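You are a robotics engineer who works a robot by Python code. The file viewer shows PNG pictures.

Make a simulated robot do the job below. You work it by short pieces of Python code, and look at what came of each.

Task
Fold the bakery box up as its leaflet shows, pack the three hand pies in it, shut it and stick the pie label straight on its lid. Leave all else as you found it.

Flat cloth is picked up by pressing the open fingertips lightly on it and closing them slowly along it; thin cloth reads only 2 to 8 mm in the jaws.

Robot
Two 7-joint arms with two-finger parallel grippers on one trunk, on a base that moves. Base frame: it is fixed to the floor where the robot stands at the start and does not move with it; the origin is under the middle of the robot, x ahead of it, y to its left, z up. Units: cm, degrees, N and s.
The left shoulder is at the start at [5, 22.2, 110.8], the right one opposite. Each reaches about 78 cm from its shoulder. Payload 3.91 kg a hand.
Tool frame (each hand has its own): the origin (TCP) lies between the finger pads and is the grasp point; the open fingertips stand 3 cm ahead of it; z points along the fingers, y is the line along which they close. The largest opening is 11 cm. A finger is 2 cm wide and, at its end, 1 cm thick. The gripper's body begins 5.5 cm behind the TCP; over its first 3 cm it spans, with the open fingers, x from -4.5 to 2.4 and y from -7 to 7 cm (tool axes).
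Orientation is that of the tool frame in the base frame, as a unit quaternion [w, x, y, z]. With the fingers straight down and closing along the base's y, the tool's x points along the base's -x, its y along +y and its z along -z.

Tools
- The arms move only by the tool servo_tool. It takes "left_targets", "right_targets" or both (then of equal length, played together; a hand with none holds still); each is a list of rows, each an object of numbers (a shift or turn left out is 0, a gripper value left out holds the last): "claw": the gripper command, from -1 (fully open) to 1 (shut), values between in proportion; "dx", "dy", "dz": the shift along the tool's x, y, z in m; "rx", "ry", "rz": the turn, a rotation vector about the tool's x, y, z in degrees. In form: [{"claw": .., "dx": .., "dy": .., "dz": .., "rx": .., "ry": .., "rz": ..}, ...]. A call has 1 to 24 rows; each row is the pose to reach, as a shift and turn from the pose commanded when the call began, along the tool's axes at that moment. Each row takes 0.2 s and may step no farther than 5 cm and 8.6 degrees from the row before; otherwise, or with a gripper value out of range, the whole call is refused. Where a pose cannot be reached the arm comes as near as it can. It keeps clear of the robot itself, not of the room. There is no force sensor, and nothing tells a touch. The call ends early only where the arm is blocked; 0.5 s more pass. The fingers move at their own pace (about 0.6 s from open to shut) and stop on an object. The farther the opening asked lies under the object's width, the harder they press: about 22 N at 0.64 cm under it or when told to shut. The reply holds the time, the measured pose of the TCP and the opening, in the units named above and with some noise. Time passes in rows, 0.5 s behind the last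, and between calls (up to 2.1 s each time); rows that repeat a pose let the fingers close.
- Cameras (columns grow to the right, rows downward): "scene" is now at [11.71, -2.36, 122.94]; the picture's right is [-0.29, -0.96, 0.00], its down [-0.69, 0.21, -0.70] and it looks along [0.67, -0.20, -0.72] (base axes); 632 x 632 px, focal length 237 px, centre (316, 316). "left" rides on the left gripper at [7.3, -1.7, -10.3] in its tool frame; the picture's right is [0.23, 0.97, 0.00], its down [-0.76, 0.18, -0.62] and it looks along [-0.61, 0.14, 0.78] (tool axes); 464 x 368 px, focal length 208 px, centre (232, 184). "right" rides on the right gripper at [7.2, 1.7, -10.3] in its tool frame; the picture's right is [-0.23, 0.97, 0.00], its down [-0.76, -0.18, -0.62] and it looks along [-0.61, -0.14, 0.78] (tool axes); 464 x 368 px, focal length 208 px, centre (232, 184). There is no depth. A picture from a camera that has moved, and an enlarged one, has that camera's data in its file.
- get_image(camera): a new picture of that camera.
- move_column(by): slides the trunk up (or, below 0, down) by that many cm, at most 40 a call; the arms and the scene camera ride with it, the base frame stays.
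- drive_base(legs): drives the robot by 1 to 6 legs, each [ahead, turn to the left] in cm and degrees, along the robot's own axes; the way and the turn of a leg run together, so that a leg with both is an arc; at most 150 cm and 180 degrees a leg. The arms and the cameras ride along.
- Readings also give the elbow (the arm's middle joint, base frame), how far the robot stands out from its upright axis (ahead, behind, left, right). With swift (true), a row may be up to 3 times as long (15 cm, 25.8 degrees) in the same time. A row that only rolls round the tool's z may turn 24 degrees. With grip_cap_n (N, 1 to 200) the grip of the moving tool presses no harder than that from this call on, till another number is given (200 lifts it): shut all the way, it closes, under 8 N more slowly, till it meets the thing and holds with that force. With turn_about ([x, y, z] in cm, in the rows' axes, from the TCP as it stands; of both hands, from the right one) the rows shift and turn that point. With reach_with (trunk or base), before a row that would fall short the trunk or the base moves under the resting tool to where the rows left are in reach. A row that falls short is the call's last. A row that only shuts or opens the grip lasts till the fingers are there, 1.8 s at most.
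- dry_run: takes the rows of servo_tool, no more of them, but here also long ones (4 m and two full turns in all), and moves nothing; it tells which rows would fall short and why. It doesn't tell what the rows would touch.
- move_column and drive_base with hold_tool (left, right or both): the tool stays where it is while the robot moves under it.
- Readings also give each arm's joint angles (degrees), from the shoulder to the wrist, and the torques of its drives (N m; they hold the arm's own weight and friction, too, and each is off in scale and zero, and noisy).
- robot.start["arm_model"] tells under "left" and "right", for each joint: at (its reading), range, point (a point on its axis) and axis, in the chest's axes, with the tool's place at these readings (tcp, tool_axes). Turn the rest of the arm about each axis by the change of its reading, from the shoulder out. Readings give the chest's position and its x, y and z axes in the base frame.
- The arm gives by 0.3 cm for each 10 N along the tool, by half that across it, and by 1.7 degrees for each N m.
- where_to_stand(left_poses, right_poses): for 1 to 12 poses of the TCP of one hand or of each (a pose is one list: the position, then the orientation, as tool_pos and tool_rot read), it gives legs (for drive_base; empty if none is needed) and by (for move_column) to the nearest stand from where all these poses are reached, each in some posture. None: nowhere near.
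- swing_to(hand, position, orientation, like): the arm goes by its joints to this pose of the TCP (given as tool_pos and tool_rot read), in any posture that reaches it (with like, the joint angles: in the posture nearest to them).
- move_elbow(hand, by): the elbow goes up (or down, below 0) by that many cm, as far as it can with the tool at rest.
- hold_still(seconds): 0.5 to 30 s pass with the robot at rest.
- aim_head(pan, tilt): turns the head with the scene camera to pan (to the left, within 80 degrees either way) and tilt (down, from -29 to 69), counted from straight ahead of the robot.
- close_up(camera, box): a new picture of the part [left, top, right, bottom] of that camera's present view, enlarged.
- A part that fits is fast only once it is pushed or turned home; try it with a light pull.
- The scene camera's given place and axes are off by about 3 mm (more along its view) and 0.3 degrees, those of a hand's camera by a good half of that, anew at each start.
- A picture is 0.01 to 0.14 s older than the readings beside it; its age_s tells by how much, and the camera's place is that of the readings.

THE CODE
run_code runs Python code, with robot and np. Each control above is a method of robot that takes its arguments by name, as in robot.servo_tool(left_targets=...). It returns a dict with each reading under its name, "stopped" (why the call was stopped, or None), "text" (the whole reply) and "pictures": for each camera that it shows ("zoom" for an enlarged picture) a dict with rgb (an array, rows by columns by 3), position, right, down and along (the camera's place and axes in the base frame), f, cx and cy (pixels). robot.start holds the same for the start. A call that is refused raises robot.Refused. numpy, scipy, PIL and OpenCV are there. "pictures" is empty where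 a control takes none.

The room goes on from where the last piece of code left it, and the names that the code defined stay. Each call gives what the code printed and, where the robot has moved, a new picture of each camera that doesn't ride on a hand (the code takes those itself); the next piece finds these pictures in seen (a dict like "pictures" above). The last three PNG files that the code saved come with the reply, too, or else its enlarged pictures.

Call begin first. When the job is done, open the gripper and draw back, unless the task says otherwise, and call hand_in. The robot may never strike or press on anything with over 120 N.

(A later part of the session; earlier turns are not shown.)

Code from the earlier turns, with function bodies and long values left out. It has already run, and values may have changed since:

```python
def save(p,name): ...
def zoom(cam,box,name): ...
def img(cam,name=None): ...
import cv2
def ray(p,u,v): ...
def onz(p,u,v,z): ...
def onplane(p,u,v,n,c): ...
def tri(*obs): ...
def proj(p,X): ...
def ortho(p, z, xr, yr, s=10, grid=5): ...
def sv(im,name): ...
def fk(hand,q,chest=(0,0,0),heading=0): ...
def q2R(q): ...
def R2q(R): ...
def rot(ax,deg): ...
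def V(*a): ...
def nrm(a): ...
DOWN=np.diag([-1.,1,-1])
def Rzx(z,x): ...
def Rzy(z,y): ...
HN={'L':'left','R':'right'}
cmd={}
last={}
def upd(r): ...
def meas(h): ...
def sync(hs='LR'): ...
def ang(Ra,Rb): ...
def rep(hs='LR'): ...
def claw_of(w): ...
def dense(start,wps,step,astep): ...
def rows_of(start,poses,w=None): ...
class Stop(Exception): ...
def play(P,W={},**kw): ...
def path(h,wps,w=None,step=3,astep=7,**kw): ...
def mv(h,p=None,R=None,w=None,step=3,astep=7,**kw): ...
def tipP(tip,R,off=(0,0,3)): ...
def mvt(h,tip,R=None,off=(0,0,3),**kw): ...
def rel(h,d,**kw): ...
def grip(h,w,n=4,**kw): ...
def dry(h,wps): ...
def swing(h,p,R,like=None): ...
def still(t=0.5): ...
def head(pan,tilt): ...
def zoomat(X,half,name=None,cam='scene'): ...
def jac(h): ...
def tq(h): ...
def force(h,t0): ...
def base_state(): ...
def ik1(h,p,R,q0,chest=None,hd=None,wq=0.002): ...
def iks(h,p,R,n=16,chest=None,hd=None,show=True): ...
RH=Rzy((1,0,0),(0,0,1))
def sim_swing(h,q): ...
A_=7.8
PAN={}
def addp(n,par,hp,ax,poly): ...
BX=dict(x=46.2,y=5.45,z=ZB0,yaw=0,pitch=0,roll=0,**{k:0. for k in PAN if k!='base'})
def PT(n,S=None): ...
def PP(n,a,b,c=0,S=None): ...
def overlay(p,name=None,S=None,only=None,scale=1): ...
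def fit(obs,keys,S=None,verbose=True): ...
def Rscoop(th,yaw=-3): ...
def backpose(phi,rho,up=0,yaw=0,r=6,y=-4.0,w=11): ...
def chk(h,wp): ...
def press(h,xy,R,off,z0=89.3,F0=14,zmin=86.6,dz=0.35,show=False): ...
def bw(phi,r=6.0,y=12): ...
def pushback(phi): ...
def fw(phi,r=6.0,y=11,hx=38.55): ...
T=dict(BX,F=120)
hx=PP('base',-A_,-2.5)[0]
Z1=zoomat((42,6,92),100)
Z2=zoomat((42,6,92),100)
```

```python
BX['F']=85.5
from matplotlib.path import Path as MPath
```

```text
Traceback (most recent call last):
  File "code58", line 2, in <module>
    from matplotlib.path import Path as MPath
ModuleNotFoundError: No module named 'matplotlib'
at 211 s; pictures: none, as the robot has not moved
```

```python
BX['F']=85.5
SAMP={}
for n,(par,hp,ax,poly) in PAN.items():
    P2=poly[:,:2].astype('float32'); lo,hi=P2.min(0),P2.max(0); pts=[]
    for a in np.arange(lo[0],hi[0],0.7):
        for b in np.arange(lo[1],hi[1],0.7):
            if cv2.pointPolygonTest(P2,(float(a),float(b)),False)>=0: pts.append((a,b,0))
    for i in range(len(P2)):
        a,b=poly[i],poly[(i+1)%len(P2)]; m=int(np.linalg.norm(b-a)/0.3)+1
        pts+= [a+(b-a)*t for t in np.arange(m)/m]
    SAMP[n]=np.array(pts,float)-V(0,0,0.15)
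def handboxes(h,w):
    cy=1.7 if h=='R' else -1.7; g=w/2; B=[]
    for s,c in((1,'f+'),(-1,'f-')):
        B+=[(c,V(0,s*(g+.5),1.85),V(1,.5,1.15)),(c+'up',V(0,s*(g+.7),-2.4),V(1,.7,3.1))]
    B+=[('body',V(0,0,-8),V(2.4,5.7,2.5)),('block',V(-3.4,0,-7.3),V(1.1,4.5,1.8)),('wrist',V(0,0,-16.5),V(3.9,3.9,6.2)),('cam',V(7.6,cy,-11),V(2,1.8,2.2)),('camarm',V(5,cy/2,-13),V(2,1.2,1.2))]
    return B
def sdbox(X,c,hs):
    d=np.abs(X-c)-hs; return np.linalg.norm(np.maximum(d,0),axis=1)+np.minimum(d.max(1),0)
def clear(h,p,R,w=0,S=None,thr=1.0,skip=()):
    out=[]; B=handboxes(h,w)
    for n in PAN:
        Rn,t=PT(n,S); X=(SAMP[n]@Rn.T+t-p)@R
        for c,cc,hs in B:
            if (c,n) in skip: continue
            d=sdbox(X,cc,hs).min()-0.15
            if d<thr: out.append((c,n,round(float(d),1)))
    for c,cc,hs in B:
        C=np.array([cc+hs*V(a,b,d) for a in(-1,1) for b in(-1,1) for d in(-1,1)])@R.T+p
        on=C[C[:,0]>42.4]
        if len(on) and on[:,2].min()<88+thr: out.append((c,'table',round(float(on[:,2].min()-88),1)))
        if C[:,1].max()>39.3-2: out.append((c,'WALL',round(float(39.3-C[:,1].max()),1)))
        dl=((65+0.06*(C[:,1]+15)+0.52*(C[:,2]-88))-C[:,0])[(C[:,1]<-14)&(C[:,2]<116)]
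        if len(dl) and dl.min()<2: out.append((c,'LEAFLET',round(float(dl.min()),1)))
    return out
def Bw(u,v,w=0): return PP('base',u,v,w)
def Bd(*d): return PT('base')[0]@V(*d)
def touch(h,n,a,b,side,R,S,w=0,parts=('f+','f-')):
    # TCP such that the finger tips touch the given side of panel n near (a,b)
    Rn,t=PT(n,S); nv=Rn[:,2]*side; P=Rn@V(a,b,0 if side>0 else -0.3)+t
    ys=[s*(w/2+k) for s,c in((1,'f+'),(-1,'f-')) if c in parts for k in(0,1)]
    C=np.array([(x,y,3) for x in(-1,1) for y in ys],float); ctr=C.mean(0)
    m=(((C-ctr)@R.T)@nv).min()
    return P-nv*m-R@ctr
Rk=PT('base')[0]
def ear_path(h,n,Rf,angs,r=5.4,wz=2.8):
    s=1 if n[2]=='l' else -1; a=(7.8+wz)*(1 if n[1]=='B' else -1); out=[]
    for e in angs:
        S=dict(BX); S[n]=e; R=Rf(e); out.append((touch(h,n,a,s*(11.75+r),-1,R,S),R,S))
    return out
Rf=lambda e: rot('z',-3-np.interp(e,[0,90,140],[0,6,14]))@Rscoop(43,0)
for p,R,S in ear_path('R','eBr',Rf,[-10,8,30,60,90,115,138]): print(S['eBr'],p,clear('R',p,R,0,S))
BX['eBr']=96
for p,R,S in ear_path('R','eFr',lambda e:Rf(0),[-10,8,30,60,90,115,138]): print(S['eFr'],p,clear('R',p,R,0,S))
BX['eBr']=8
```

```text
-10 [ 55.9  -12.15  92.99] [('f+', 'eBr', -0.2), ('f+up', 'eBr', -0.5), ('f-', 'eBr', -0.3), ('f-up', 'eBr', -0.3)]
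8 [ 54.23 -12.53  93.08] [('f+', 'eBr', 0.0), ('f+up', 'eBr', 0.1), ('f-', 'eBr', 0.2), ('f-up', 'eBr', 0.3)]
30 [ 52.16 -12.32  93.18] [('f+', 'eBr', 0.2), ('f+up', 'eBr', 0.6), ('f-', 'eBr', 0.5)]
60 [ 49.58 -10.69  93.32] [('f+', 'eBr', 0.2), ('f-', 'eBr', 0.7)]
90 [48.21 -7.75 93.39] [('f+', 'eBr', 0.2), ('f-', 'eBr', 0.8)]
115 [48.17 -5.44 93.39] [('f+', 'eBr', 0.1), ('f-', 'eBr', 0.7)]
138 [48.87 -3.56 93.36] [('f+', 'eBr', 0.2), ('f-', 'eBr', 0.6)]
-10 [ 35.42 -11.13  92.93] [('f+', 'eFr', -0.3), ('f+up', 'eFr', -0.5), ('f-', 'eFr', -0.3), ('f-up', 'eFr', -0.4)]
8 [ 36.98 -11.67  93.05] [('f+', 'eFr', 0.0), ('f+up', 'eFr', 0.1), ('f-', 'eFr', 0.2), ('f-up', 'eFr', 0.3)]
30 [ 39.   -11.67  93.21] [('f+', 'eFr', 0.2), ('f+up', 'eFr', 0.6), ('f-', 'eFr', 0.5)]
60 [ 41.68 -10.28  93.42] [('f+', 'eFr', 0.1), ('f-', 'eFr', 0.7)]
90 [43.26 -7.41 93.53] [('f+', 'eFr', 0.0), ('f-', 'eFr', 0.7)]
115 [43.41 -5.34 93.54] [('f+', 'eFr', 0.2), ('f-', 'eFr', 0.6)]
138 [42.75 -3.36 93.48] [('f+', 'eFr', 0.0), ('f-', 'eFr', 0.5)]
at 211 s; pictures: none, as the robot has not moved
```

```python
def Rdir(yaw,down,roll=0):
    # fingers point to compass 'yaw' (0=+x, 90=+y), 'down' degrees below level; roll 0: camera underneath
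    return rot('z',yaw)@rot('y',down-90)@DOWN@rot('z',roll)
res=[]
for yaw in (-90,-70,-50,-30):
  for down in (35,45,55,65,75):
    for roll in range(-180,180,30):
        R=Rdir(yaw,down,roll); S=dict(BX,eBl=0)
        p=touch('L','eBl',7.8+3.2,11.75+6.3,-1,R,S)
        # shift until the fingers are free of the ear
        for k in range(12):
            c=clear('L',p,R,0,S,thr=0.0)
            if not any(a[0][0]=='f' and a[1]=='eBl' for a in c): break
            p=p+V(0.15,0.2,0)
        c=[a for a in clear('L',p,R,0,S,thr=3) if not(a[0][0]=='f' and a[1] in('eBl','table','Sl','Pl','Il'))]
        m=min([a[2]-(0.8 if a[1]=='WALL' else 0) for a in c]+[3]); res.append((m,yaw,down,roll,k,c))
res.sort(key=lambda a:-a[0])
for a in res[:14]: print(a[:5],sorted(a[5],key=lambda t:t[2])[:3])
```

```text
(1.0, -30, 65, -180, 8) [('body', 'dl', 1.0), ('wrist', 'dl', 1.1), ('camarm', 'dl', 1.8)]
(0.5999999999999999, -30, 55, -120, 8) [('wrist', 'WALL', 1.4), ('cam', 'dl', 1.6), ('body', 'dl', 2.4)]
(0.4, -90, 75, -180, 4) [('wrist', 'dl', 0.4), ('camarm', 'dl', 0.4), ('cam', 'dl', 0.7)]
(0.19999999999999996, -30, 55, -30, 10) [('body', 'dl', 0.5), ('block', 'dl', 0.7), ('wrist', 'WALL', 1.0)]
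(0.19999999999999996, -30, 55, 150, 10) [('body', 'dl', 0.5), ('wrist', 'WALL', 1.0), ('wrist', 'dl', 2.8)]
(0.1, -30, 65, 30, 8) [('block', 'dl', 0.1), ('cam', 'WALL', 1.4), ('wrist', 'dl', 1.6)]
(-0.2, -70, 75, -180, 4) [('wrist', 'dl', -0.2), ('body', 'dl', 0.7), ('camarm', 'dl', 0.9)]
(-0.20000000000000007, -30, 55, -90, 7) [('body', 'dl', -0.1), ('wrist', 'WALL', 0.6)]
(-0.4, -30, 55, -180, 8) [('wrist', 'WALL', 0.4), ('cam', 'dl', 2.0), ('body', 'dl', 2.6)]
(-0.4, -30, 55, 0, 8) [('wrist', 'WALL', 0.4), ('block', 'dl', 0.7), ('body', 'dl', 2.6)]
(-0.5, -50, 75, -180, 6) [('wrist', 'dl', -0.5), ('body', 'dl', 0.2), ('camarm', 'dl', 1.5)]
(-0.5, -30, 65, -120, 9) [('cam', 'dl', -0.5), ('wrist', 'dl', 0.8), ('body', 'dl', 1.7)]
(-0.6, -70, 75, -30, 5) [('body', 'dl', -0.6), ('block', 'dl', -0.4), ('wrist', 'dl', -0.4)]
(-0.6, -70, 75, 150, 5) [('body', 'dl', -0.6), ('wrist', 'dl', -0.4), ('wrist', 'WALL', 1.8)]
at 211 s; pictures: none, as the robot has not moved
```

```python
mv('L',(31,8,95)); mv('L',(33,9,102)); rep('L')
for yaw in (-90,90,0):
    R=rot('z',yaw)@DOWN; print('yaw',yaw,'camera',R[:,0]); iks('L',(38.8,12,103),R,10)
```

```text
L tcp [ 33.02   9.02 101.97] err [ 0.02  0.02 -0.03] ang 0.0 w 0.01 elb [-14.65, 12.26, 100.27] q [-34, 35, -6, 140, -24, -11, -42]
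yaw -90 camera [-0.  1.  0.]
0 [  61.   41.  -52.  109.   74. -113.  -54.] e 0.00 margin 2 elbow [ 16.  26. 111.]
1 [  68.   44.  -61.  109. -101.  107.  127.] e 0.00 margin 8 elbow [ 16.  27. 114.]
2 [ 102.   48. -104.  109.  -84.   83.  128.] e 0.00 margin 32 elbow [ 15.  28. 126.]
5 [  69.   45.  -63.  109.   80. -106.  -53.] e 0.00 margin 9 elbow [ 16.  27. 115.]
6 [  61.   41.  -52.  109.   74. -113.  -54.] e 0.00 margin 2 elbow [ 16.  26. 111.]
8 [  61.   41.  -52.  109.   74. -113.  -54.] e 0.00 margin 2 elbow [ 16.  26. 111.]
yaw 90 camera [-0. -1.  0.]
0 [  20.  -21.    2.  121.  -32. -113.   50.] e 8.63 margin 2 elbow [18. -5. 96.]
1 [ 72.  46. -66. 109. -99. 104. -52.] e 0.00 margin 11 elbow [ 15.  28. 115.]
2 [  99.   48. -101.  109.  -85.   85.  -52.] e 0.00 margin 30 elbow [ 15.  28. 125.]
3 [ 102.   48. -104.  109.   96.  -83.  128.] e 0.01 margin 32 elbow [ 15.  28. 125.]
4 [  61.   41.  -52.  109.   74. -113.  126.] e 0.00 margin 2 elbow [ 16.  26. 111.]
5 [ 92.  49. -92. 109. -89.  89. -51.] e 0.00 margin 26 elbow [ 15.  28. 122.]
8 [-51. 145.  40. 109. -65.  59. -59.] e 0.00 margin 2 elbow [ 16.  24. 136.]
yaw 0 camera [-1.  0.  0.]
0 [  61.   41.  -52.  109.   74. -113.   36.] e 0.01 margin 2 elbow [ 16.  26. 111.]
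5 [  92.   49.  -91.  109.  -89.   90. -141.] e 0.00 margin 25 elbow [ 15.  28. 122.]
6 [  61.   41.  -52.  109.   74. -113.   36.] e 0.00 margin 2 elbow [ 16.  26. 111.]
8 [ -51.  145.   40.  109.  -65.   59. -149.] e 0.00 margin 2 elbow [ 16.  24. 136.]
9 [  61.   41.  -52.  109.   74. -113.   36.] e 0.00 margin 2 elbow [ 16.  26. 111.]
at 213 s; pictures: scene
```

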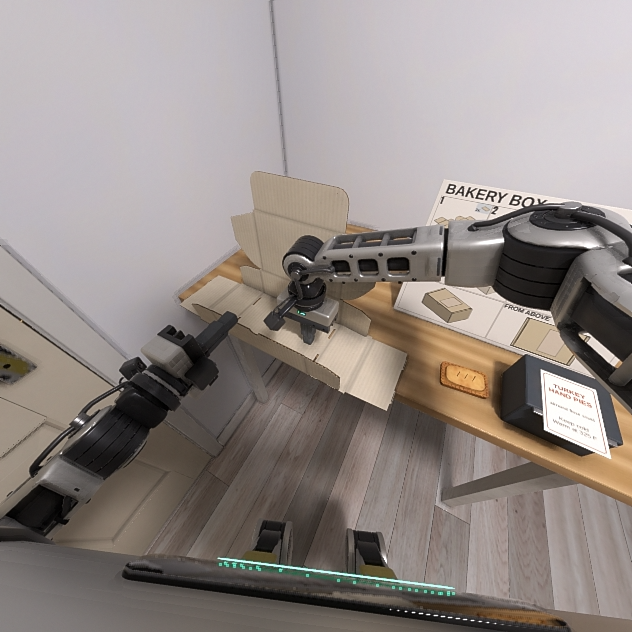

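```python
mvt('R',(45.7,-0.5,92),DOWN,step=1.5); mv('R',(45,-6,104),DOWN); mv('R',(42,-22,107),DOWN); rep('R')
RL=rot('z',-90-2.9)@DOWN
q,e,pts=ik1('L',V(38.8,5,104),RL,np.array([90,40,-90,109,90,-90,-52.])); print(q,e,pts[3]); sim_swing('L',q)
```

```text
R tcp [ 42.01 -21.98 106.98] err [ 0.01  0.02 -0.02] ang 0.3 w 0.0 elb [47.01, -50.24, 127.24] q [105, 45, -96, 128, -79, 87, -76]
[ 91.54  39.32 -89.03 112.27  91.84 -91.34 -41.62] 0.00020286600150213 [ 19.24  26.21 122.27]
  tcp [ 33.   9. 102.] z [ 1.  0. -0.] elb [-14.  12. 100.]
  tcp [ 40.   5. 102.] z [ 1.  -0.1 -0.1] elb [-5. 16. 97.]
  tcp [ 45.  -1. 101.] z [ 0.9 -0.3 -0.3] elb [ 5. 20. 98.]
  tcp [ 45.  -4. 100.] z [ 0.6 -0.4 -0.6] elb [ 13.  23. 104.]
  tcp [ 43.  -2. 100.] z [ 0.3 -0.3 -0.9] elb [ 18.  25. 112.]
  tcp [ 39.   5. 104.] z [-0. -0. -1.] elb [ 19.  26. 122.]
at 217 s; pictures: scene
```

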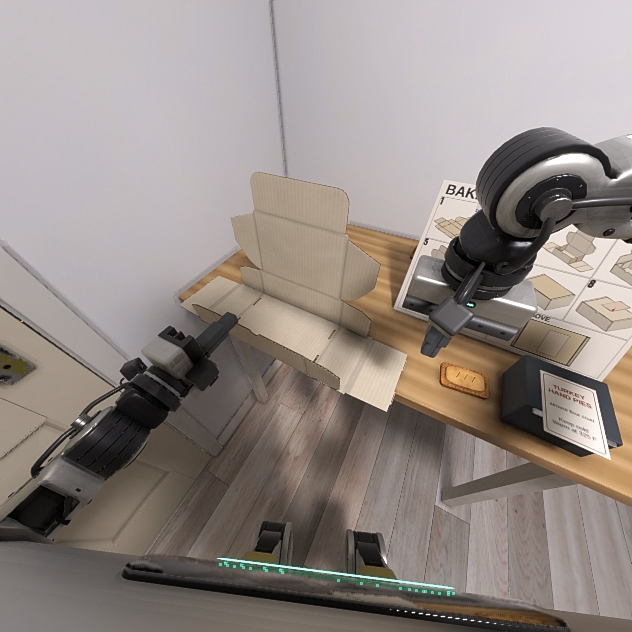

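```python
wps=[((42,6,105),RH),((44,5,105),rot('y',30)@RH),((42,5,104),rot('y',60)@RH),((39,5,103),RL)]
chk('L',wps)
for w_ in wps:
    path('L',[w_]); rep('L')
    if last['left_elbow'][1]>28 and last['left_elbow'][2]<112: break
```

```text
every row is in reach
[ -6.  31. -24. 134. -16. -30. -51.] 0.0 elb [-3. 14. 96.] wrist [ 23.   6. 105.] cam [ 32.  13. 103.]
[ 20.  29. -31. 136.  15. -77. -61.] 0.0 elb [ 8. 18. 97.] wrist [ 28.   5. 115.] cam [ 34.  12. 109.]
[  37.   22.  -31.  127.   35. -112.  -61.] 0.0 elb [ 16.  17. 100.] wrist [ 33.   5. 120.] cam [ 35.  12. 112.]
[  64.   33.  -58.  112.   75. -113.  -45.] 0.0 elb [ 20.  24. 111.] wrist [ 39.   5. 122.] cam [ 38.  12. 113.]
L tcp [ 42.24   5.99 105.07] err [ 0.24 -0.01  0.07] ang 0.2 w 0.01 elb [-2.67, 14.59, 95.89] q [-5, 31, -25, 134, -16, -30, -50]
L tcp [ 43.93   5.02 105.2 ] err [-0.07  0.02  0.2 ] ang 0.3 w 0.01 elb [8.34, 19.71, 98.86] q [23, 33, -34, 136, 16, -76, -57]
L tcp [ 42.11   5.03 104.06] err [0.11 0.03 0.06] ang 0.2 w 0.01 elb [15.77, 20.34, 102.64] q [42, 28, -37, 127, 42, -108, -54]
L tcp [ 39.     5.02 103.08] err [0.   0.02 0.08] ang 0.3 w 0.01 elb [19.69, 22.94, 110.34] q [62, 32, -55, 112, 74, -115, -45]
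at 223 s; pictures: scene
```

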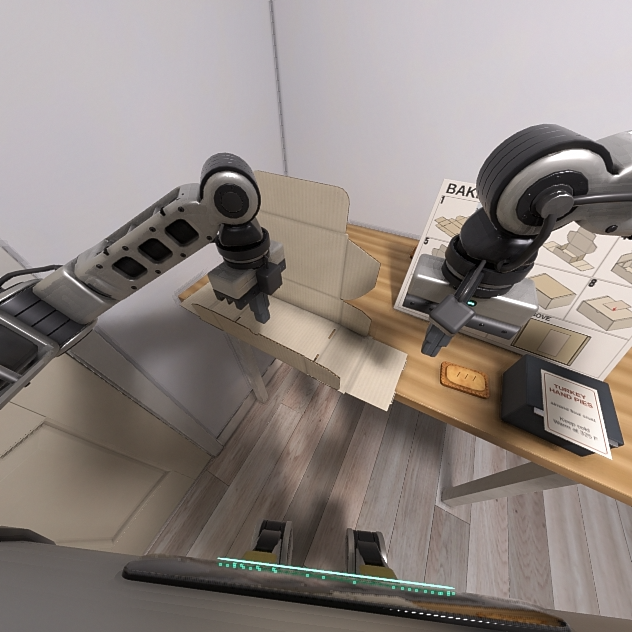

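```python
upd(robot.move_elbow(hand='left',by=8))
def pinchF(S,v=4,hgt=6.5):
    Rn,t=PT('F',S); return PP('F',-7.8-hgt,v,-0.15,S),Rzx(Rn[:,0],Rn[:,1])
p,R=pinchF(BX); print(p,R)
mv('L',p-R[:,2]*6.5,R,w=4); mv('L',p,R,step=2); rep('L')
grip('L',0,grip_cap_n=20); rep('L')
S=dict(BX,y=2.2,x=46.4,yaw=0); p,R=pinchF(S); mv('L',p,R,step=1); grip('L',4); BX.update(S)
mv('L',p-R[:,2]*8,R); rep('L')
Z2=zoomat((46,0,92),150); overlay(Z2,'z1.png');
```

```text
[38.39 11.78 94.74] [[ 0.05  1.    0.08]
 [ 1.   -0.05 -0.  ]
 [-0.    0.08 -1.  ]]
L tcp [38.51 11.7  94.82] err [ 0.12 -0.08  0.08] ang 0.3 w 4.02 elb [13.17, 27.84, 114.7] q [69, 50, -80, 111, 73, -86, -54]
L tcp [38.52 11.69 94.83] err [ 0.13 -0.09  0.09] ang 0.3 w 0.3 elb [13.33, 28.07, 114.42] q [69, 50, -80, 111, 73, -86, -54]
L tcp [ 37.33   6.37 102.67] err [ 0.02  0.17 -0.04] ang 0.3 w 3.97 elb [16.45, 27.54, 117.4] q [78, 45, -76, 119, 82, -96, -39]
at 232 s; pictures: scene, z1.png
```

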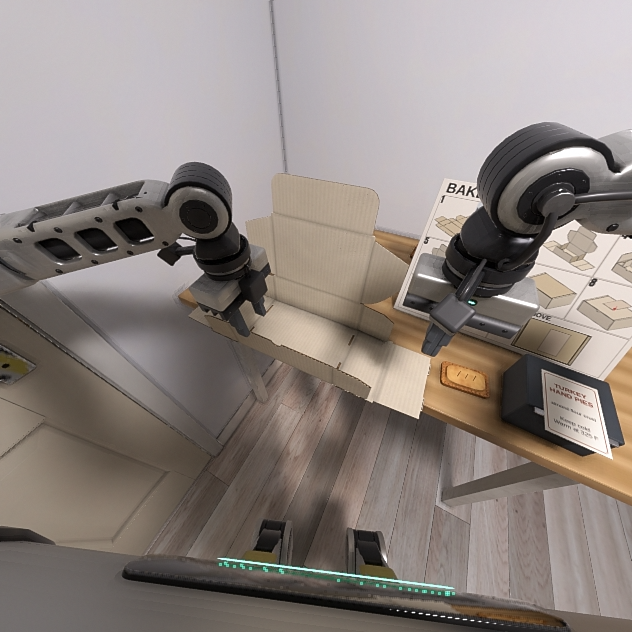

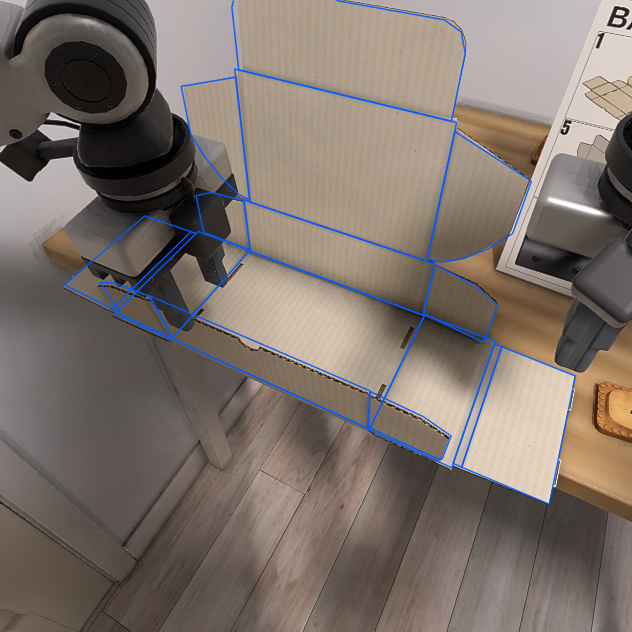

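```python
RL0=rot('z',-90)@DOWN
mv('L',(46.3,8,101),RL0,w=0); tL=press('L',(46.3,8),RL0,(0,0,3),F0=12); rep('L')
Rf=lambda e: rot('z',-3-np.interp(e,[0,90,140],[0,6,14]))@Rscoop(43,0)
E=ear_path('R','eBr',Rf,[-12,8,30,60,90,115,138])
p0,R0,_=E[0]; pre=p0-R0[:,2]*4.5
for p in (pre+V(-2,0,6),pre,p0): print(p,clear('R',p,R0,0,thr=1.5))
chk('R',[((48,-24,104),rot('x',20)@DOWN),(pre+V(-2,0,6),R0),(pre,R0)]+[(p,R) for p,R,S in E])
```

```text
press z 87.35 err [0.08 0.14 1.  ] F [  5.92  -2.2  -18.89]
L tcp [46.38  8.14 91.35] err [0.08 0.14 1.  ] ang 0.3 w 0.02 elb [21.59, 22.66, 112.42] q [71, 30, -83, 87, 74, -86, -56]
[ 54.55 -20.02 102.05] []
[ 56.55 -20.02  96.05] []
[ 56.72 -16.73  92.98] []
every row is in reach
[ 98.  64. -98. 126. -85.  68. -98.] 0.0 elb [ 43. -59. 123.] wrist [ 48. -30. 122.] cam [ 41. -26. 114.]
[  83.   66.  -94.  113.  -75.   38. -120.] 0.0 elb [ 42. -60. 119.] wrist [ 54. -34. 115.] cam [ 47. -26. 110.]
[  75.   62.  -95.  105.  -72.   33. -130.] 0.0 elb [ 43. -58. 117.] wrist [ 56. -34. 109.] cam [ 49. -26. 104.]
[  73.   55.  -97.  100.  -75.   29. -128.] 0.0 elb [ 44. -55. 116.] wrist [ 56. -31. 106.] cam [ 49. -23. 101.]
[  74.   57.  -99.  105.  -81.   27. -121.] 0.0 elb [ 44. -56. 116.] wrist [ 54. -31. 106.] cam [ 47. -23. 101.]
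[  74.   59. -101.  110.  -92.   25. -109.] 0.0 elb [ 44. -57. 116.] wrist [ 52. -31. 106.] cam [ 45. -23. 101.]
[  70.   58.  -97.  116. -111.   27.  -89.] 0.0 elb [ 43. -57. 115.] wrist [ 48. -29. 106.] cam [ 42. -21. 102.]
[  66.   53.  -92.  118. -125.   32.  -75.] 0.0 elb [ 44. -55. 113.] wrist [ 46. -27. 106.] cam [ 41. -18. 102.]
[  63.   48.  -88.  117. -134.   37.  -65.] 0.0 elb [ 45. -52. 111.] wrist [ 45. -24. 106.] cam [ 40. -15. 102.]
[  61.   44.  -86.  115. -138.   41.  -59.] 0.0 elb [ 45. -50. 110.] wrist [ 45. -22. 106.] cam [ 40. -13. 102.]
at 237 s; pictures: scene
```

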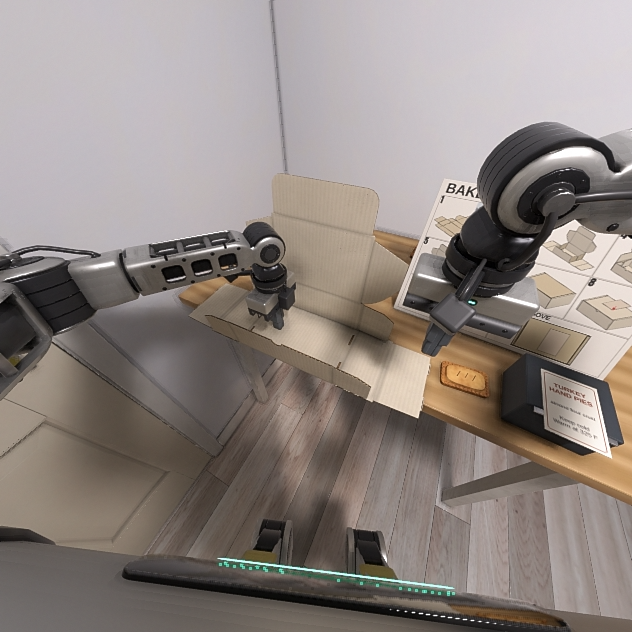

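```python
path('R',[((48,-24,104),rot('x',20)@DOWN),(pre+V(-2,0,6),R0),(pre,R0),(p0,R0)]); rep('R')
E=ear_path('R','eBr',Rf,[8,22,36,50,65,80,95,110,125,138])
path('R',[(p,R) for p,R,S in E],step=1); rep()
Z1=zoomat((49,-7,92),75); overlay(Z1,'z1.png',E[-1][2])
path('R',[(p,R) for p,R,S in ear_path('R','eBr',Rf,[120,100,80,70])],step=1.2); rel('R',(0,-4,4))
Z2=zoomat((49,-7,92),75); overlay(Z2,'z2.png',dict(BX,eBr=95)); overlay(img('right'),'z3.png',dict(BX,eBr=95),scale=2);
```

```text
R tcp [ 56.65 -16.72  93.13] err [-0.07  0.01  0.15] ang 0.4 w 0.0 elb [44.66, -55.3, 115.83] q [73, 55, -98, 100, -75, 28, -128]
L tcp [46.4   8.13 91.35] err [0.1  0.13 1.  ] ang 0.3 w 0.02 elb [21.49, 22.5, 112.84] q [70, 30, -83, 87, 74, -86, -56]
R tcp [49.06 -8.58 93.27] err [-0.03 -0.02 -0.08] ang 0.3 w 0.0 elb [45.75, -50.16, 111.21] q [64, 44, -90, 114, -140, 39, -55]
at 247 s; pictures: scene, z1.png, z2.png, z3.png
```

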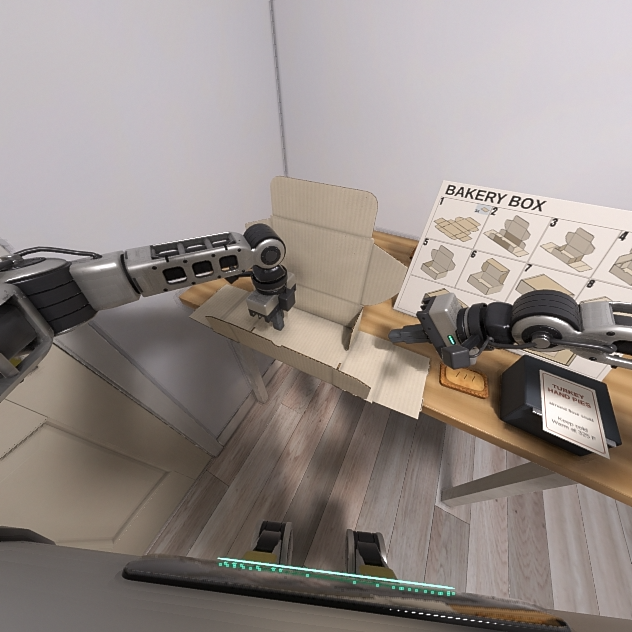

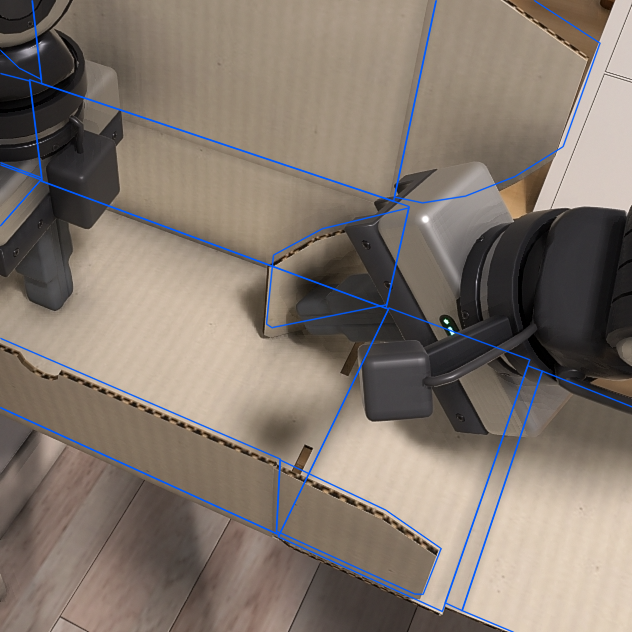

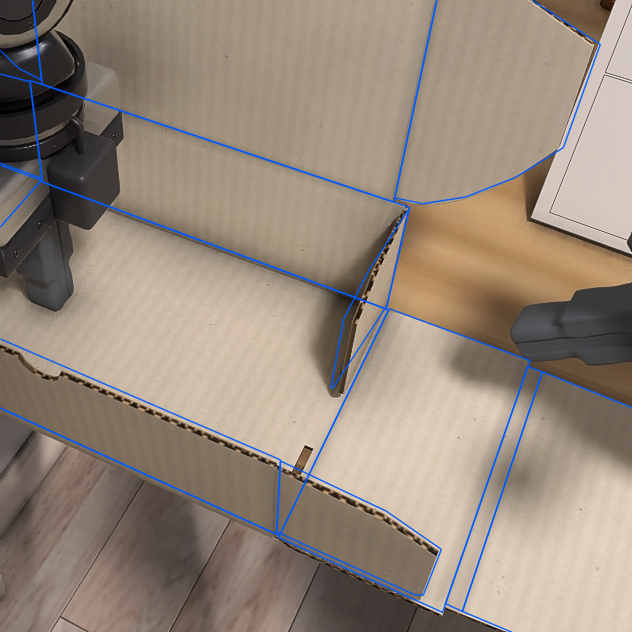

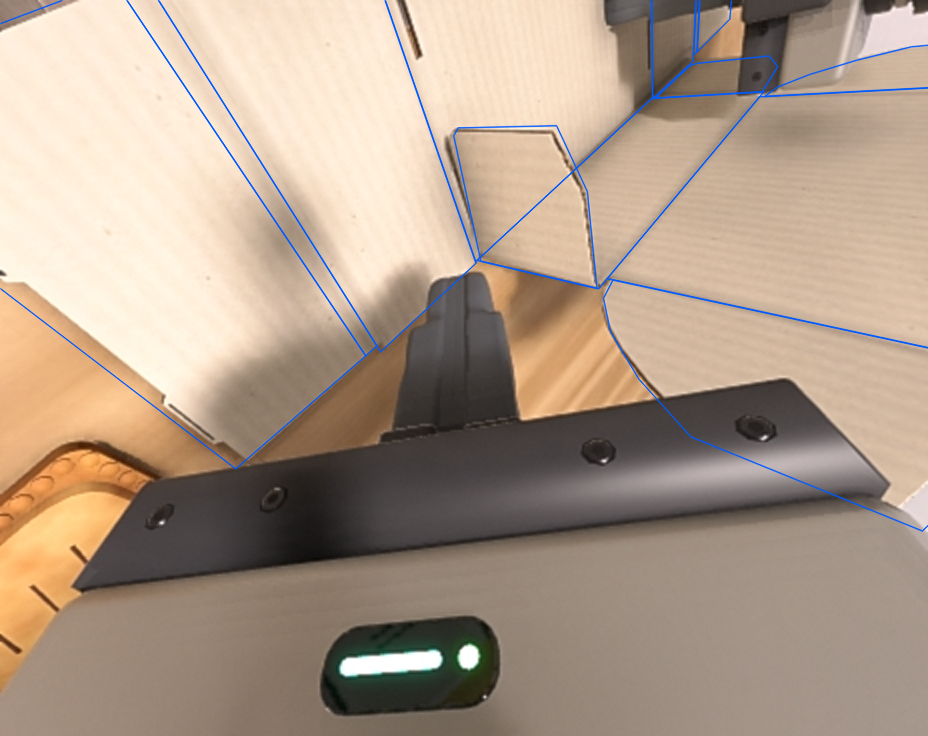

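```python
BX['eBr']=94
Rf2=lambda e:Rf(0)
E=ear_path('R','eFr',Rf2,[-14,0,15,30,45,60,75,90,105,120,130,139])
p0,R0,_=E[0]; pre=p0-R0[:,2]*4.5
wps=[((46,-22,101),R0),(pre+V(0,0,4),R0),(pre,R0),(p0,R0)]
for p,R in dense(cmd['R'],wps,2,7):
    c=clear('R',p,R,0,thr=0.7)
    if c: print(p,c)
dry('R',wps+[(p,R) for p,R,S in E])
path('R',wps); rep('R')
path('R',[(p,R) for p,R,S in E],step=1); rep()
Z1=zoomat((45,-7,92),75); overlay(Z1,'z1.png',E[-1][2])
path('R',[(p,R) for p,R,S in ear_path('R','eFr',Rf2,[120,100,80,70])],step=1.2); rel('R',(2,-6,6))
Z2=zoomat((45,-7,92),75); overlay(Z2,'z2.png',dict(BX,eFr=95)); overlay(img('right'),'z3.png',dict(BX,eFr=95),scale=2);
```

```text
right hand would fall short: row 2, 3 (row 2: joint 4 at its end (1 is at the shoulder); short by 4.2 cm and 0.0 degrees; another posture of the arm reaches the last pose; with reach_with the robot looks for a place from which the rows are in reach)
OFF
time_s: 248.6
left_tool_pos: [46.41, 8.13, 91.35]
left_tool_rot: [0.002, 0.706, 0.708, 0.001]
left_gripper_width: 0.02
left_joint angles: [70.4, 30.2, -83.2, 86.6, 73.4, -85.7, -55.7]
left_joint torques: [7.36, -0.32, 1.51, -0.37, -0.14, 0.99, -0.05]
left_elbow: [21.43, 22.77, 112.69]
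right_tool_pos: [39.62, -20.71, 100.26]
right_tool_rot: [0.013, 0.022, 0.916, 0.399]
right_gripper_width: 0.0
right_joint angles: [78.1, 74.5, -101.4, 143.8, -119.2, 32.8, -78.7]
right_joint torques: [5.56, 0.63, 4.46, 2.14, -0.11, -0.64, 0.05]
right_elbow: [38.67, -62.72, 119.05]
right hand out of reach, approached as far as the arm can: row 5 (row 5: joint 4 at its end (1 is at the shoulder); short by 1.6 cm and 0.0 degrees)
right joints allow a turn about the tool's z of: [260.0, -110.0]
trunk travel left (down, up): [-45.7, 2.6]
robot x, y, heading: [6.5, -21.59, 21.8]
stands out: [53.9, 29.3, 42.0, 56.3]
chest position: [6.51, -21.44, 121.6]
chest axes: [[0.9292, 0.3697, 0.0017], [-0.3697, 0.9292, 0.0001], [-0.0015, -0.0007, 1.0]]
head pan, tilt: [4.9, 48.0]
R tcp [ 39.62 -20.71 100.26] err [ 3.97 -4.06  7.36] ang 0.4 w 0.0 elb [38.67, -62.72, 119.05] q [78, 74, -101, 144, -119, 33, -79]
Traceback (most recent call last):
  File "code67", line 10, in <module>
    path('R',wps); rep('R')
    ~~~~^^^^^^^^^
  File "code13", line 61, in path
    return play({h:dense(cmd[h],wps,step,astep)},{h:w},**kw)
  File "code13", line 58, in play
    print('OFF'); print(r['text']); rep(P.keys()); raise Stop('off')
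                                                   ^^^^^^^^^^^^^^^^^
Stop: off
at 249 s; pictures: scene
```

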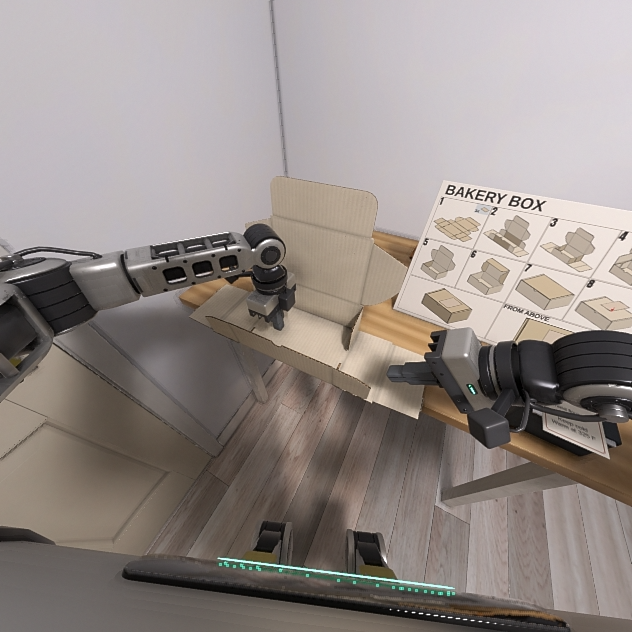

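```python
sync('R')
def path(h,wps,w=None,step=3,astep=7,check=True,**kw):
    P=dense(cmd[h],wps,step,astep)
    if check and len(P)>1:
        idx=sorted(set(np.linspace(0,len(P)-1,min(24,len(P))).round().astype(int)))
        t=robot.dry_run(**{HN[h]+'_targets':rows_of(cmd[h],[P[i] for i in idx])})['text']
        if 'every row is in reach' not in t: raise Stop('dry: '+t)
    return play({h:P},{h:w},**kw)
def play(P,W={},**kw):
    n=max(len(v) for v in P.values())
    P={h:v+[v[-1]]*(n-len(v)) for h,v in P.items()}
    for i in range(0,n,24):
        a={HN[h]+'_targets':rows_of(cmd[h],v[i:i+24],W.get(h)) for h,v in P.items()}
        r=upd(robot.servo_tool(**a,**kw))
        for h,v in P.items(): cmd[h]=v[i:i+24][-1]
        if r['stopped'] or 'out of reach' in r['text']:
            print('STOPPED',r['stopped'],[l for l in r['text'].split('\n') if 'reach' in l or 'block' in l]); rep(P.keys()); sync(P.keys()); raise Stop(r['stopped'])
        for h in P:
            if np.linalg.norm(meas(h)[0]-cmd[h][0])>2:
                print('OFF'); print(r['text']); rep(P.keys()); raise Stop('off')
    return r
def vet(h,wps,w=0,S=None,thr=0.7):
    ok=True
    for p,R in dense(cmd[h],wps,1.5,6):
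        c=clear(h,p,R,w,S,thr=thr)
        if c: print('  near',p,c); ok=False
    return ok
Rf2=lambda e:Rscoop(66,0)
E=ear_path('R','eFr',Rf2,[-14,0,15,30,45,60,75,90,105,120,130,139])
p0,R0,_=E[0]; pre=p0-R0[:,2]*3
wps=[((40,-19,103),R0),((35.6,-18,102),R0),(pre,R0),(p0,R0)]
print(vet('R',wps)); 
for p,R,S in E: print(S['eFr'],[c for c in clear('R',p,R,0,S) if not(c[0][0]=='f' and c[1]=='eFr')])
chk('R',wps+[(p,R) for p,R,S in E[::3]])
```

```text
True
-14 []
0 []
15 []
30 []
45 []
60 []
75 []
90 []
105 []
120 []
130 []
139 []
every row is in reach
[ 94.  55. -98. 138. -98.  62. -74.] 0.0 elb [ 45. -55. 123.] wrist [ 40. -27. 120.] cam [ 33. -22. 113.]
[  94.   48. -100.  142. -103.   63.  -62.] 0.68 elb [ 47. -52. 123.] wrist [ 36. -25. 119.] cam [ 28. -21. 112.]
[  85.   45. -105.  140. -120.   60.  -58.] 0.0 elb [ 47. -51. 119.] wrist [ 36. -25. 114.] cam [ 28. -20. 106.]
[  80.   42. -107.  136. -125.   58.  -56.] 0.0 elb [ 48. -49. 117.] wrist [ 36. -23. 111.] cam [ 28. -18. 104.]
[  80.   42. -107.  136. -125.   58.  -56.] 0.0 elb [ 48. -49. 117.] wrist [ 36. -23. 111.] cam [ 28. -18. 104.]
[  83.   46. -107.  131. -118.   55.  -67.] 0.0 elb [ 47. -51. 118.] wrist [ 40. -24. 111.] cam [ 32. -19. 104.]
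[  84.   42. -105.  122. -111.   53.  -74.] 0.0 elb [ 48. -49. 119.] wrist [ 43. -21. 112.] cam [ 36. -16. 104.]
[  84.   34. -103.  114. -109.   54.  -73.] 0.0 elb [ 49. -45. 118.] wrist [ 44. -17. 112.] cam [ 37. -12. 104.]
at 249 s; pictures: scene
```

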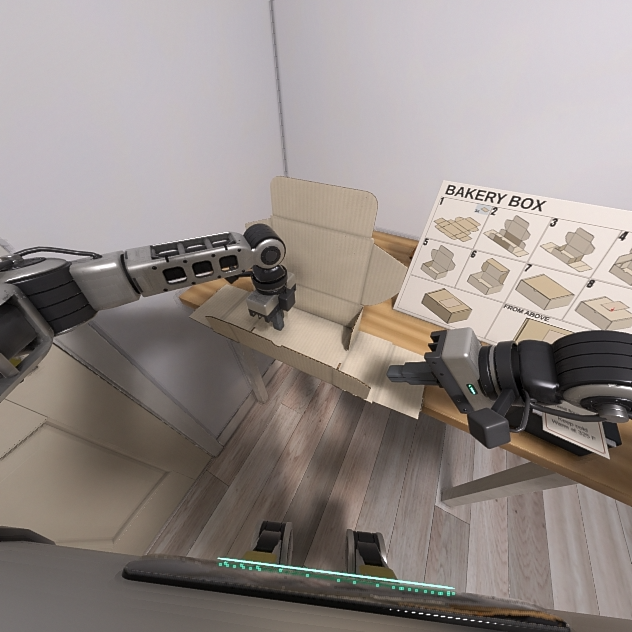

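```python
wps[1]=(V(35.8,-16.5,101.5),R0)
path('R',wps); rep('R')
path('R',[(p,R) for p,R,S in E],step=1); rep()
Z1=zoomat((45,-7,92),75); overlay(Z1,'z1.png',E[-1][2])
path('R',[(p,R) for p,R,S in ear_path('R','eFr',Rf2,[120,100,80,70])],step=1.2); rel('R',(4,-6,7))
Z2=zoomat((45,-7,92),75); overlay(Z2,'z2.png',dict(BX,eFr=95)); overlay(img('right'),'z3.png',dict(BX,eFr=95),scale=2);
```

```text
R tcp [ 35.65 -15.77  93.62] err [-0.02 -0.11  0.03] ang 0.3 w 0.0 elb [47.27, -49.01, 117.38] q [81, 42, -108, 136, -125, 58, -57]
L tcp [46.42  8.15 91.25] err [0.12 0.15 0.9 ] ang 0.4 w 0.02 elb [21.39, 22.99, 112.66] q [71, 30, -83, 87, 74, -86, -55]
R tcp [43.19 -7.84 94.3 ] err [ 0.05 -0.08  0.12] ang 0.2 w 0.0 elb [49.07, -42.86, 118.67] q [85, 31, -104, 113, -108, 54, -71]
at 258 s; pictures: scene, z1.png, z2.png, z3.png
```

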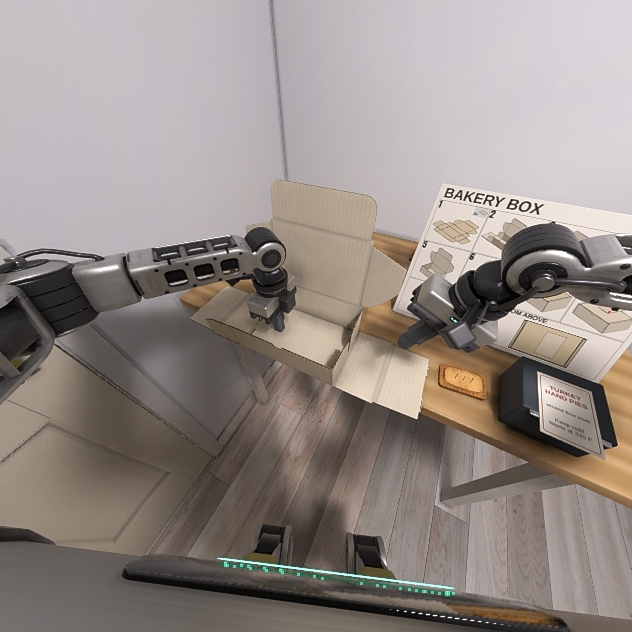

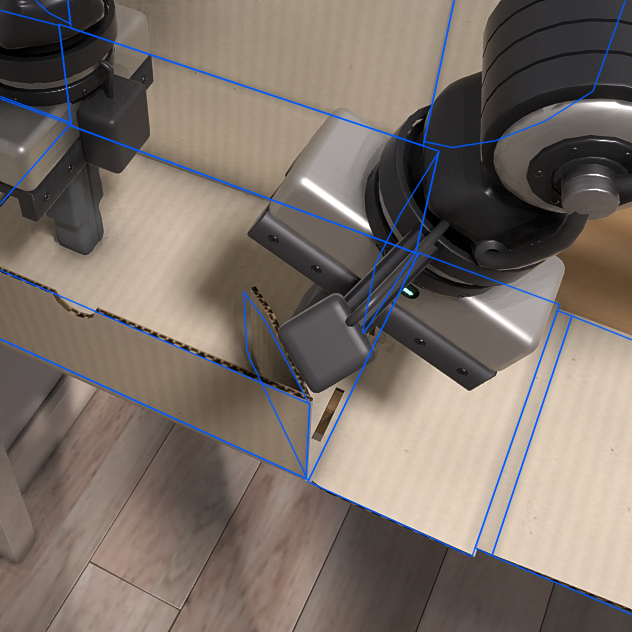

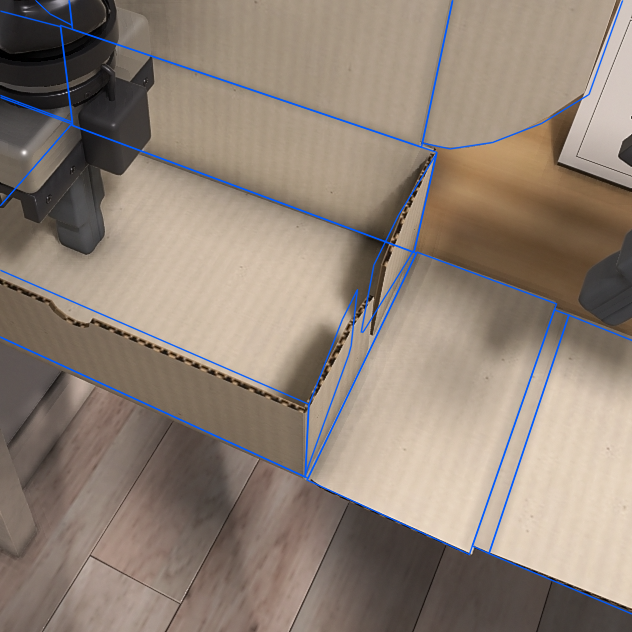

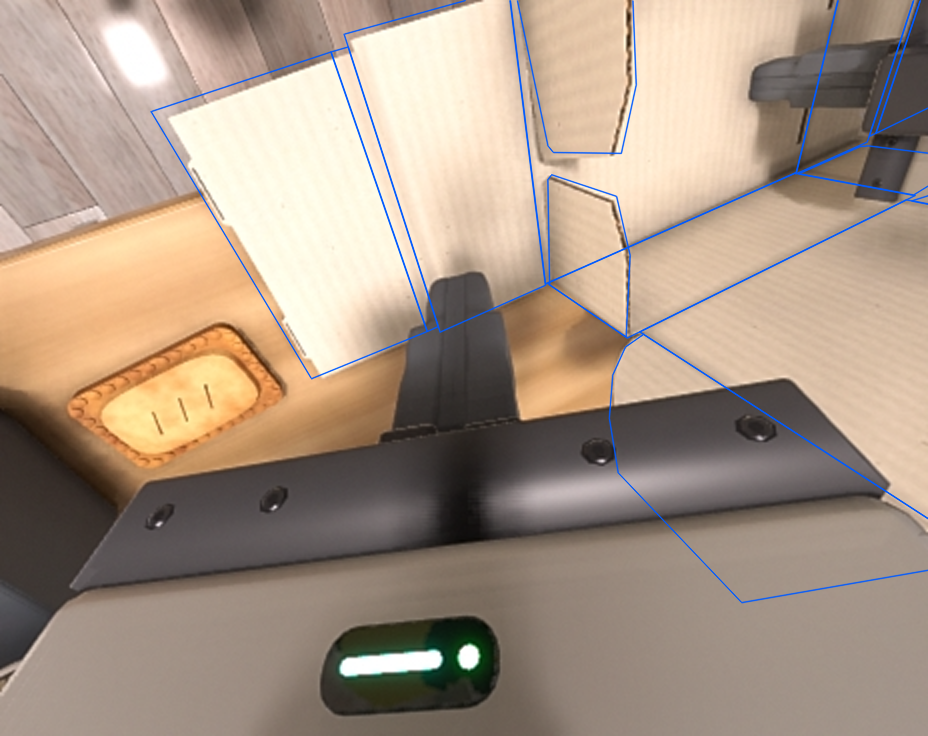

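```python
BX.update(eFr=93,F=85)
mvt('L',(46.3,8,92),RL0,step=1.5); mv('L',(45,15,103),RL0)
wps=[((46,-14,103),DOWN),((46.3,-3,102),DOWN),((46.3,-3,95),DOWN)]
if vet('R',wps): path('R',wps); tR=press('R',(46.3,-3),DOWN,(0,0,3),F0=10)
rep()
res=[]
for yaw in (-90,-70,-50,-30):
  for down in (45,55,65,75):
    for roll in range(-180,180,30):
        R=Rdir(yaw,down,roll); S=dict(BX,eBl=0)
        p=touch('L','eBl',7.8+3.2,11.75+6.0,-1,R,S)
        for k in range(12):
            c=clear('L',p,R,0,S,thr=0.0)
            if not any(a[0][0]=='f' and a[1]=='eBl' for a in c): break
            p=p+V(0.2,0.1,0)
        c=[a for a in clear('L',p,R,0,S,thr=3) if not(a[0][0]=='f' and a[1] in('eBl','table','Sl','Pl','Il'))]
        m=min([a[2]-(0.8 if a[1]=='WALL' else 0) for a in c]+[3]); res.append((m,yaw,down,roll,k,c))
res.sort(key=lambda a:-a[0])
for a in res[:16]: print(a[:5],sorted(a[5],key=lambda t:t[2])[:3])
```

```text
press z 87.70 err [0.01 0.01 0.67] F [  2.3    5.68 -11.86]
L tcp [ 44.93  14.89 103.06] err [-0.07 -0.11  0.06] ang 0.2 w 0.02 elb [18.98, 26.21, 118.78] q [80, 40, -76, 90, 82, -97, -63]
R tcp [46.31 -2.99 91.37] err [0.01 0.01 0.67] ang 0.4 w 0.0 elb [47.32, -30.14, 119.35] q [86, 6, -108, 79, -91, 71, -84]
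(2.3, -30, 45, -120, 11) [('cam', 'dl', 2.3), ('body', 'dl', 2.8)]
(2.1, -30, 45, 30, 11) [('block', 'dl', 2.1)]
(2.0, -30, 45, -180, 11) [('cam', 'dl', 2.0)]
(1.5, -50, 55, -180, 7) [('cam', 'dl', 1.5), ('camarm', 'dl', 2.2), ('body', 'dl', 2.9)]
(1.5, -50, 55, 30, 9) [('block', 'dl', 1.5)]
(1.4, -30, 55, -180, 11) [('body', 'dl', 1.4), ('camarm', 'dl', 1.9), ('cam', 'dl', 2.0)]
(1.2, -50, 55, -120, 8) [('cam', 'dl', 1.2), ('body', 'dl', 2.2), ('wrist', 'dl', 2.2)]
(1.1, -30, 45, 0, 11) [('block', 'dl', 1.1)]
(1.0, -30, 45, 150, 11) [('body', 'dl', 1.0)]
(0.9, -50, 65, -180, 7) [('wrist', 'dl', 0.9), ('body', 'dl', 1.3), ('camarm', 'dl', 1.3)]
(0.9, -30, 45, -60, 11) [('body', 'dl', 0.9), ('block', 'dl', 2.5)]
(0.9, -30, 45, 120, 11) [('body', 'dl', 0.9), ('block', 'dl', 2.8)]
(0.8, -70, 65, -180, 4) [('camarm', 'dl', 0.8), ('cam', 'dl', 1.0), ('wrist', 'dl', 1.6)]
(0.8, -50, 55, 0, 7) [('block', 'dl', 0.8), ('body', 'dl', 2.9)]
(0.7, -90, 65, 150, 3) [('wrist', 'dl', 0.7), ('body', 'dl', 1.0)]
(0.7, -30, 45, -30, 11) [('block', 'dl', 0.7), ('body', 'dl', 1.0)]
at 266 s; pictures: scene
```

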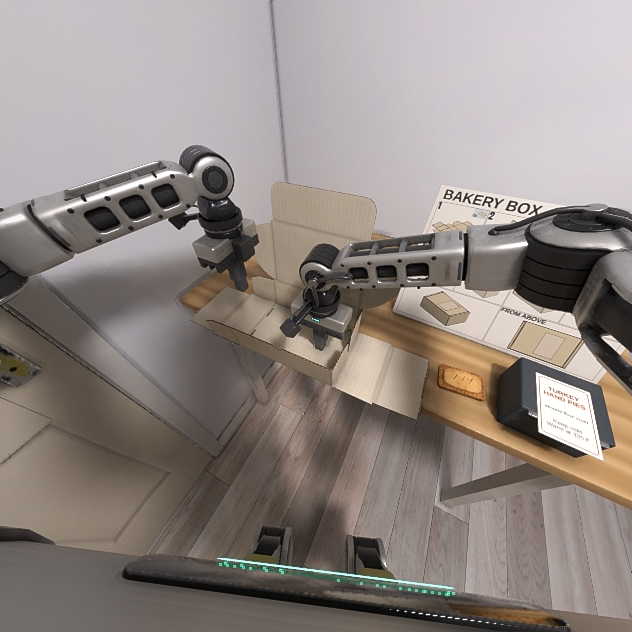

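```python
for args in [(-55,54,-120),(-55,54,30)]:
    R0=Rdir(*args); print(args,'cam dir',R0[:,0])
    E=ear_path('L','eBl',lambda e:R0,[30,60,90,115,138])
    S=dict(BX,eBl=0); p0=touch('L','eBl',11,17.75,-1,R0,S)+V(1.7,0.6,0); pre=p0-R0[:,2]*4
    print(p0,clear('L',p0,R0,0,thr=1.5),pre,clear('L',pre,R0,0,thr=1.5))
    for p,R,S in E: print(S['eBl'],p,[c for c in clear('L',p,R,0,S,thr=1.5) if not(c[0][0]=='f' and c[1]=='eBl')])
    chk('L',[((47,22,103),R0),(pre,R0),(p0,R0)]+[(p,R) for p,R,S in E[::2]])
```

```text
(-55, 54, -120) cam dir [-0.48 -0.83  0.29]
[56.63 21.99 93.81] [('f+', 'eBl', 0.8), ('f+up', 'eBl', 0.4), ('f-up', 'eBl', 1.1), ('cam', 'dl', 1.3)] [55.28 23.92 97.05] [('f+', 'eBl', 0.6), ('f-', 'eBl', 1.1), ('wrist', 'WALL', 0.1)]
30 [52.09 20.91 93.56] [('body', 'dl', 1.3)]
60 [49.37 19.31 93.7 ] []
90 [47.94 16.81 93.78] []
115 [47.84 14.41 93.78] []
138 [48.79 12.23 93.73] []
every row is in reach
[ 74.  53. -72.  76. 110. -72.  60.] 0.0 elb [ 12.  29. 118.] wrist [ 41.  31. 118.] cam [ 41.  21. 114.]
[ 74.  30. -73.  35. 110. -75.  41.] 0.0 elb [ 22.  23. 116.] wrist [ 49.  33. 112.] cam [ 50.  22. 108.]
[ 72.  24. -73.  29. 110. -72.  38.] 0.0 elb [ 24.  21. 115.] wrist [ 50.  31. 109.] cam [ 51.  21. 105.]
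[ 67.  39. -74.  56. 109. -66.  50.] 0.0 elb [ 18.  25. 114.] wrist [ 46.  30. 109.] cam [ 47.  19. 105.]
[ 64.  48. -76.  78. 105. -59.  62.] 0.0 elb [ 13.  28. 114.] wrist [ 42.  26. 109.] cam [ 42.  15. 105.]
[ 65.  45. -78.  83. 100. -56.  70.] 0.0 elb [ 14.  27. 114.] wrist [ 42.  21. 109.] cam [ 43.  11. 105.]
(-55, 54, 30) cam dir [ 0.01  0.86 -0.51]
[56.31 21.99 93.83] [('f+up', 'eBl', 1.3), ('f-', 'eBl', 0.8), ('f-up', 'eBl', -0.1)] [54.96 23.92 97.06] [('f+', 'eBl', 1.4), ('f-', 'eBl', 0.4), ('wrist', 'WALL', 0.4), ('cam', 'WALL', 0.7)]
30 [52.06 20.89 93.56] [('block', 'dl', 1.0)]
60 [49.5  19.54 93.69] []
90 [47.94 16.72 93.78] []
115 [47.9  14.3  93.78] []
138 [48.67 12.34 93.74] []
every row is in reach
[ 66.  51. -60.  76. 103. -77. -88.] 0.0 elb [ 12.  28. 115.] wrist [ 41.  31. 118.] cam [ 42.  33. 107.]
[  71.   30.  -62.   37.  101.  -78. -107.] 0.0 elb [ 22.  23. 115.] wrist [ 49.  33. 112.] cam [ 50.  35. 101.]
[  69.   24.  -63.   31.  100.  -74. -110.] 0.0 elb [ 23.  21. 114.] wrist [ 50.  31. 109.] cam [51. 33. 98.]
[ 62.  37. -63.  56. 100. -70. -99.] 0.0 elb [ 17.  25. 112.] wrist [ 46.  30. 109.] cam [47. 32. 98.]
[ 57.  46. -64.  78.  98. -65. -87.] 0.0 elb [ 13.  27. 111.] wrist [ 42.  26. 109.] cam [43. 28. 98.]
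[ 57.  44. -65.  83.  94. -62. -79.] 0.0 elb [ 14.  26. 111.] wrist [ 42.  21. 109.] cam [44. 23. 98.]
at 266 s; pictures: scene
```

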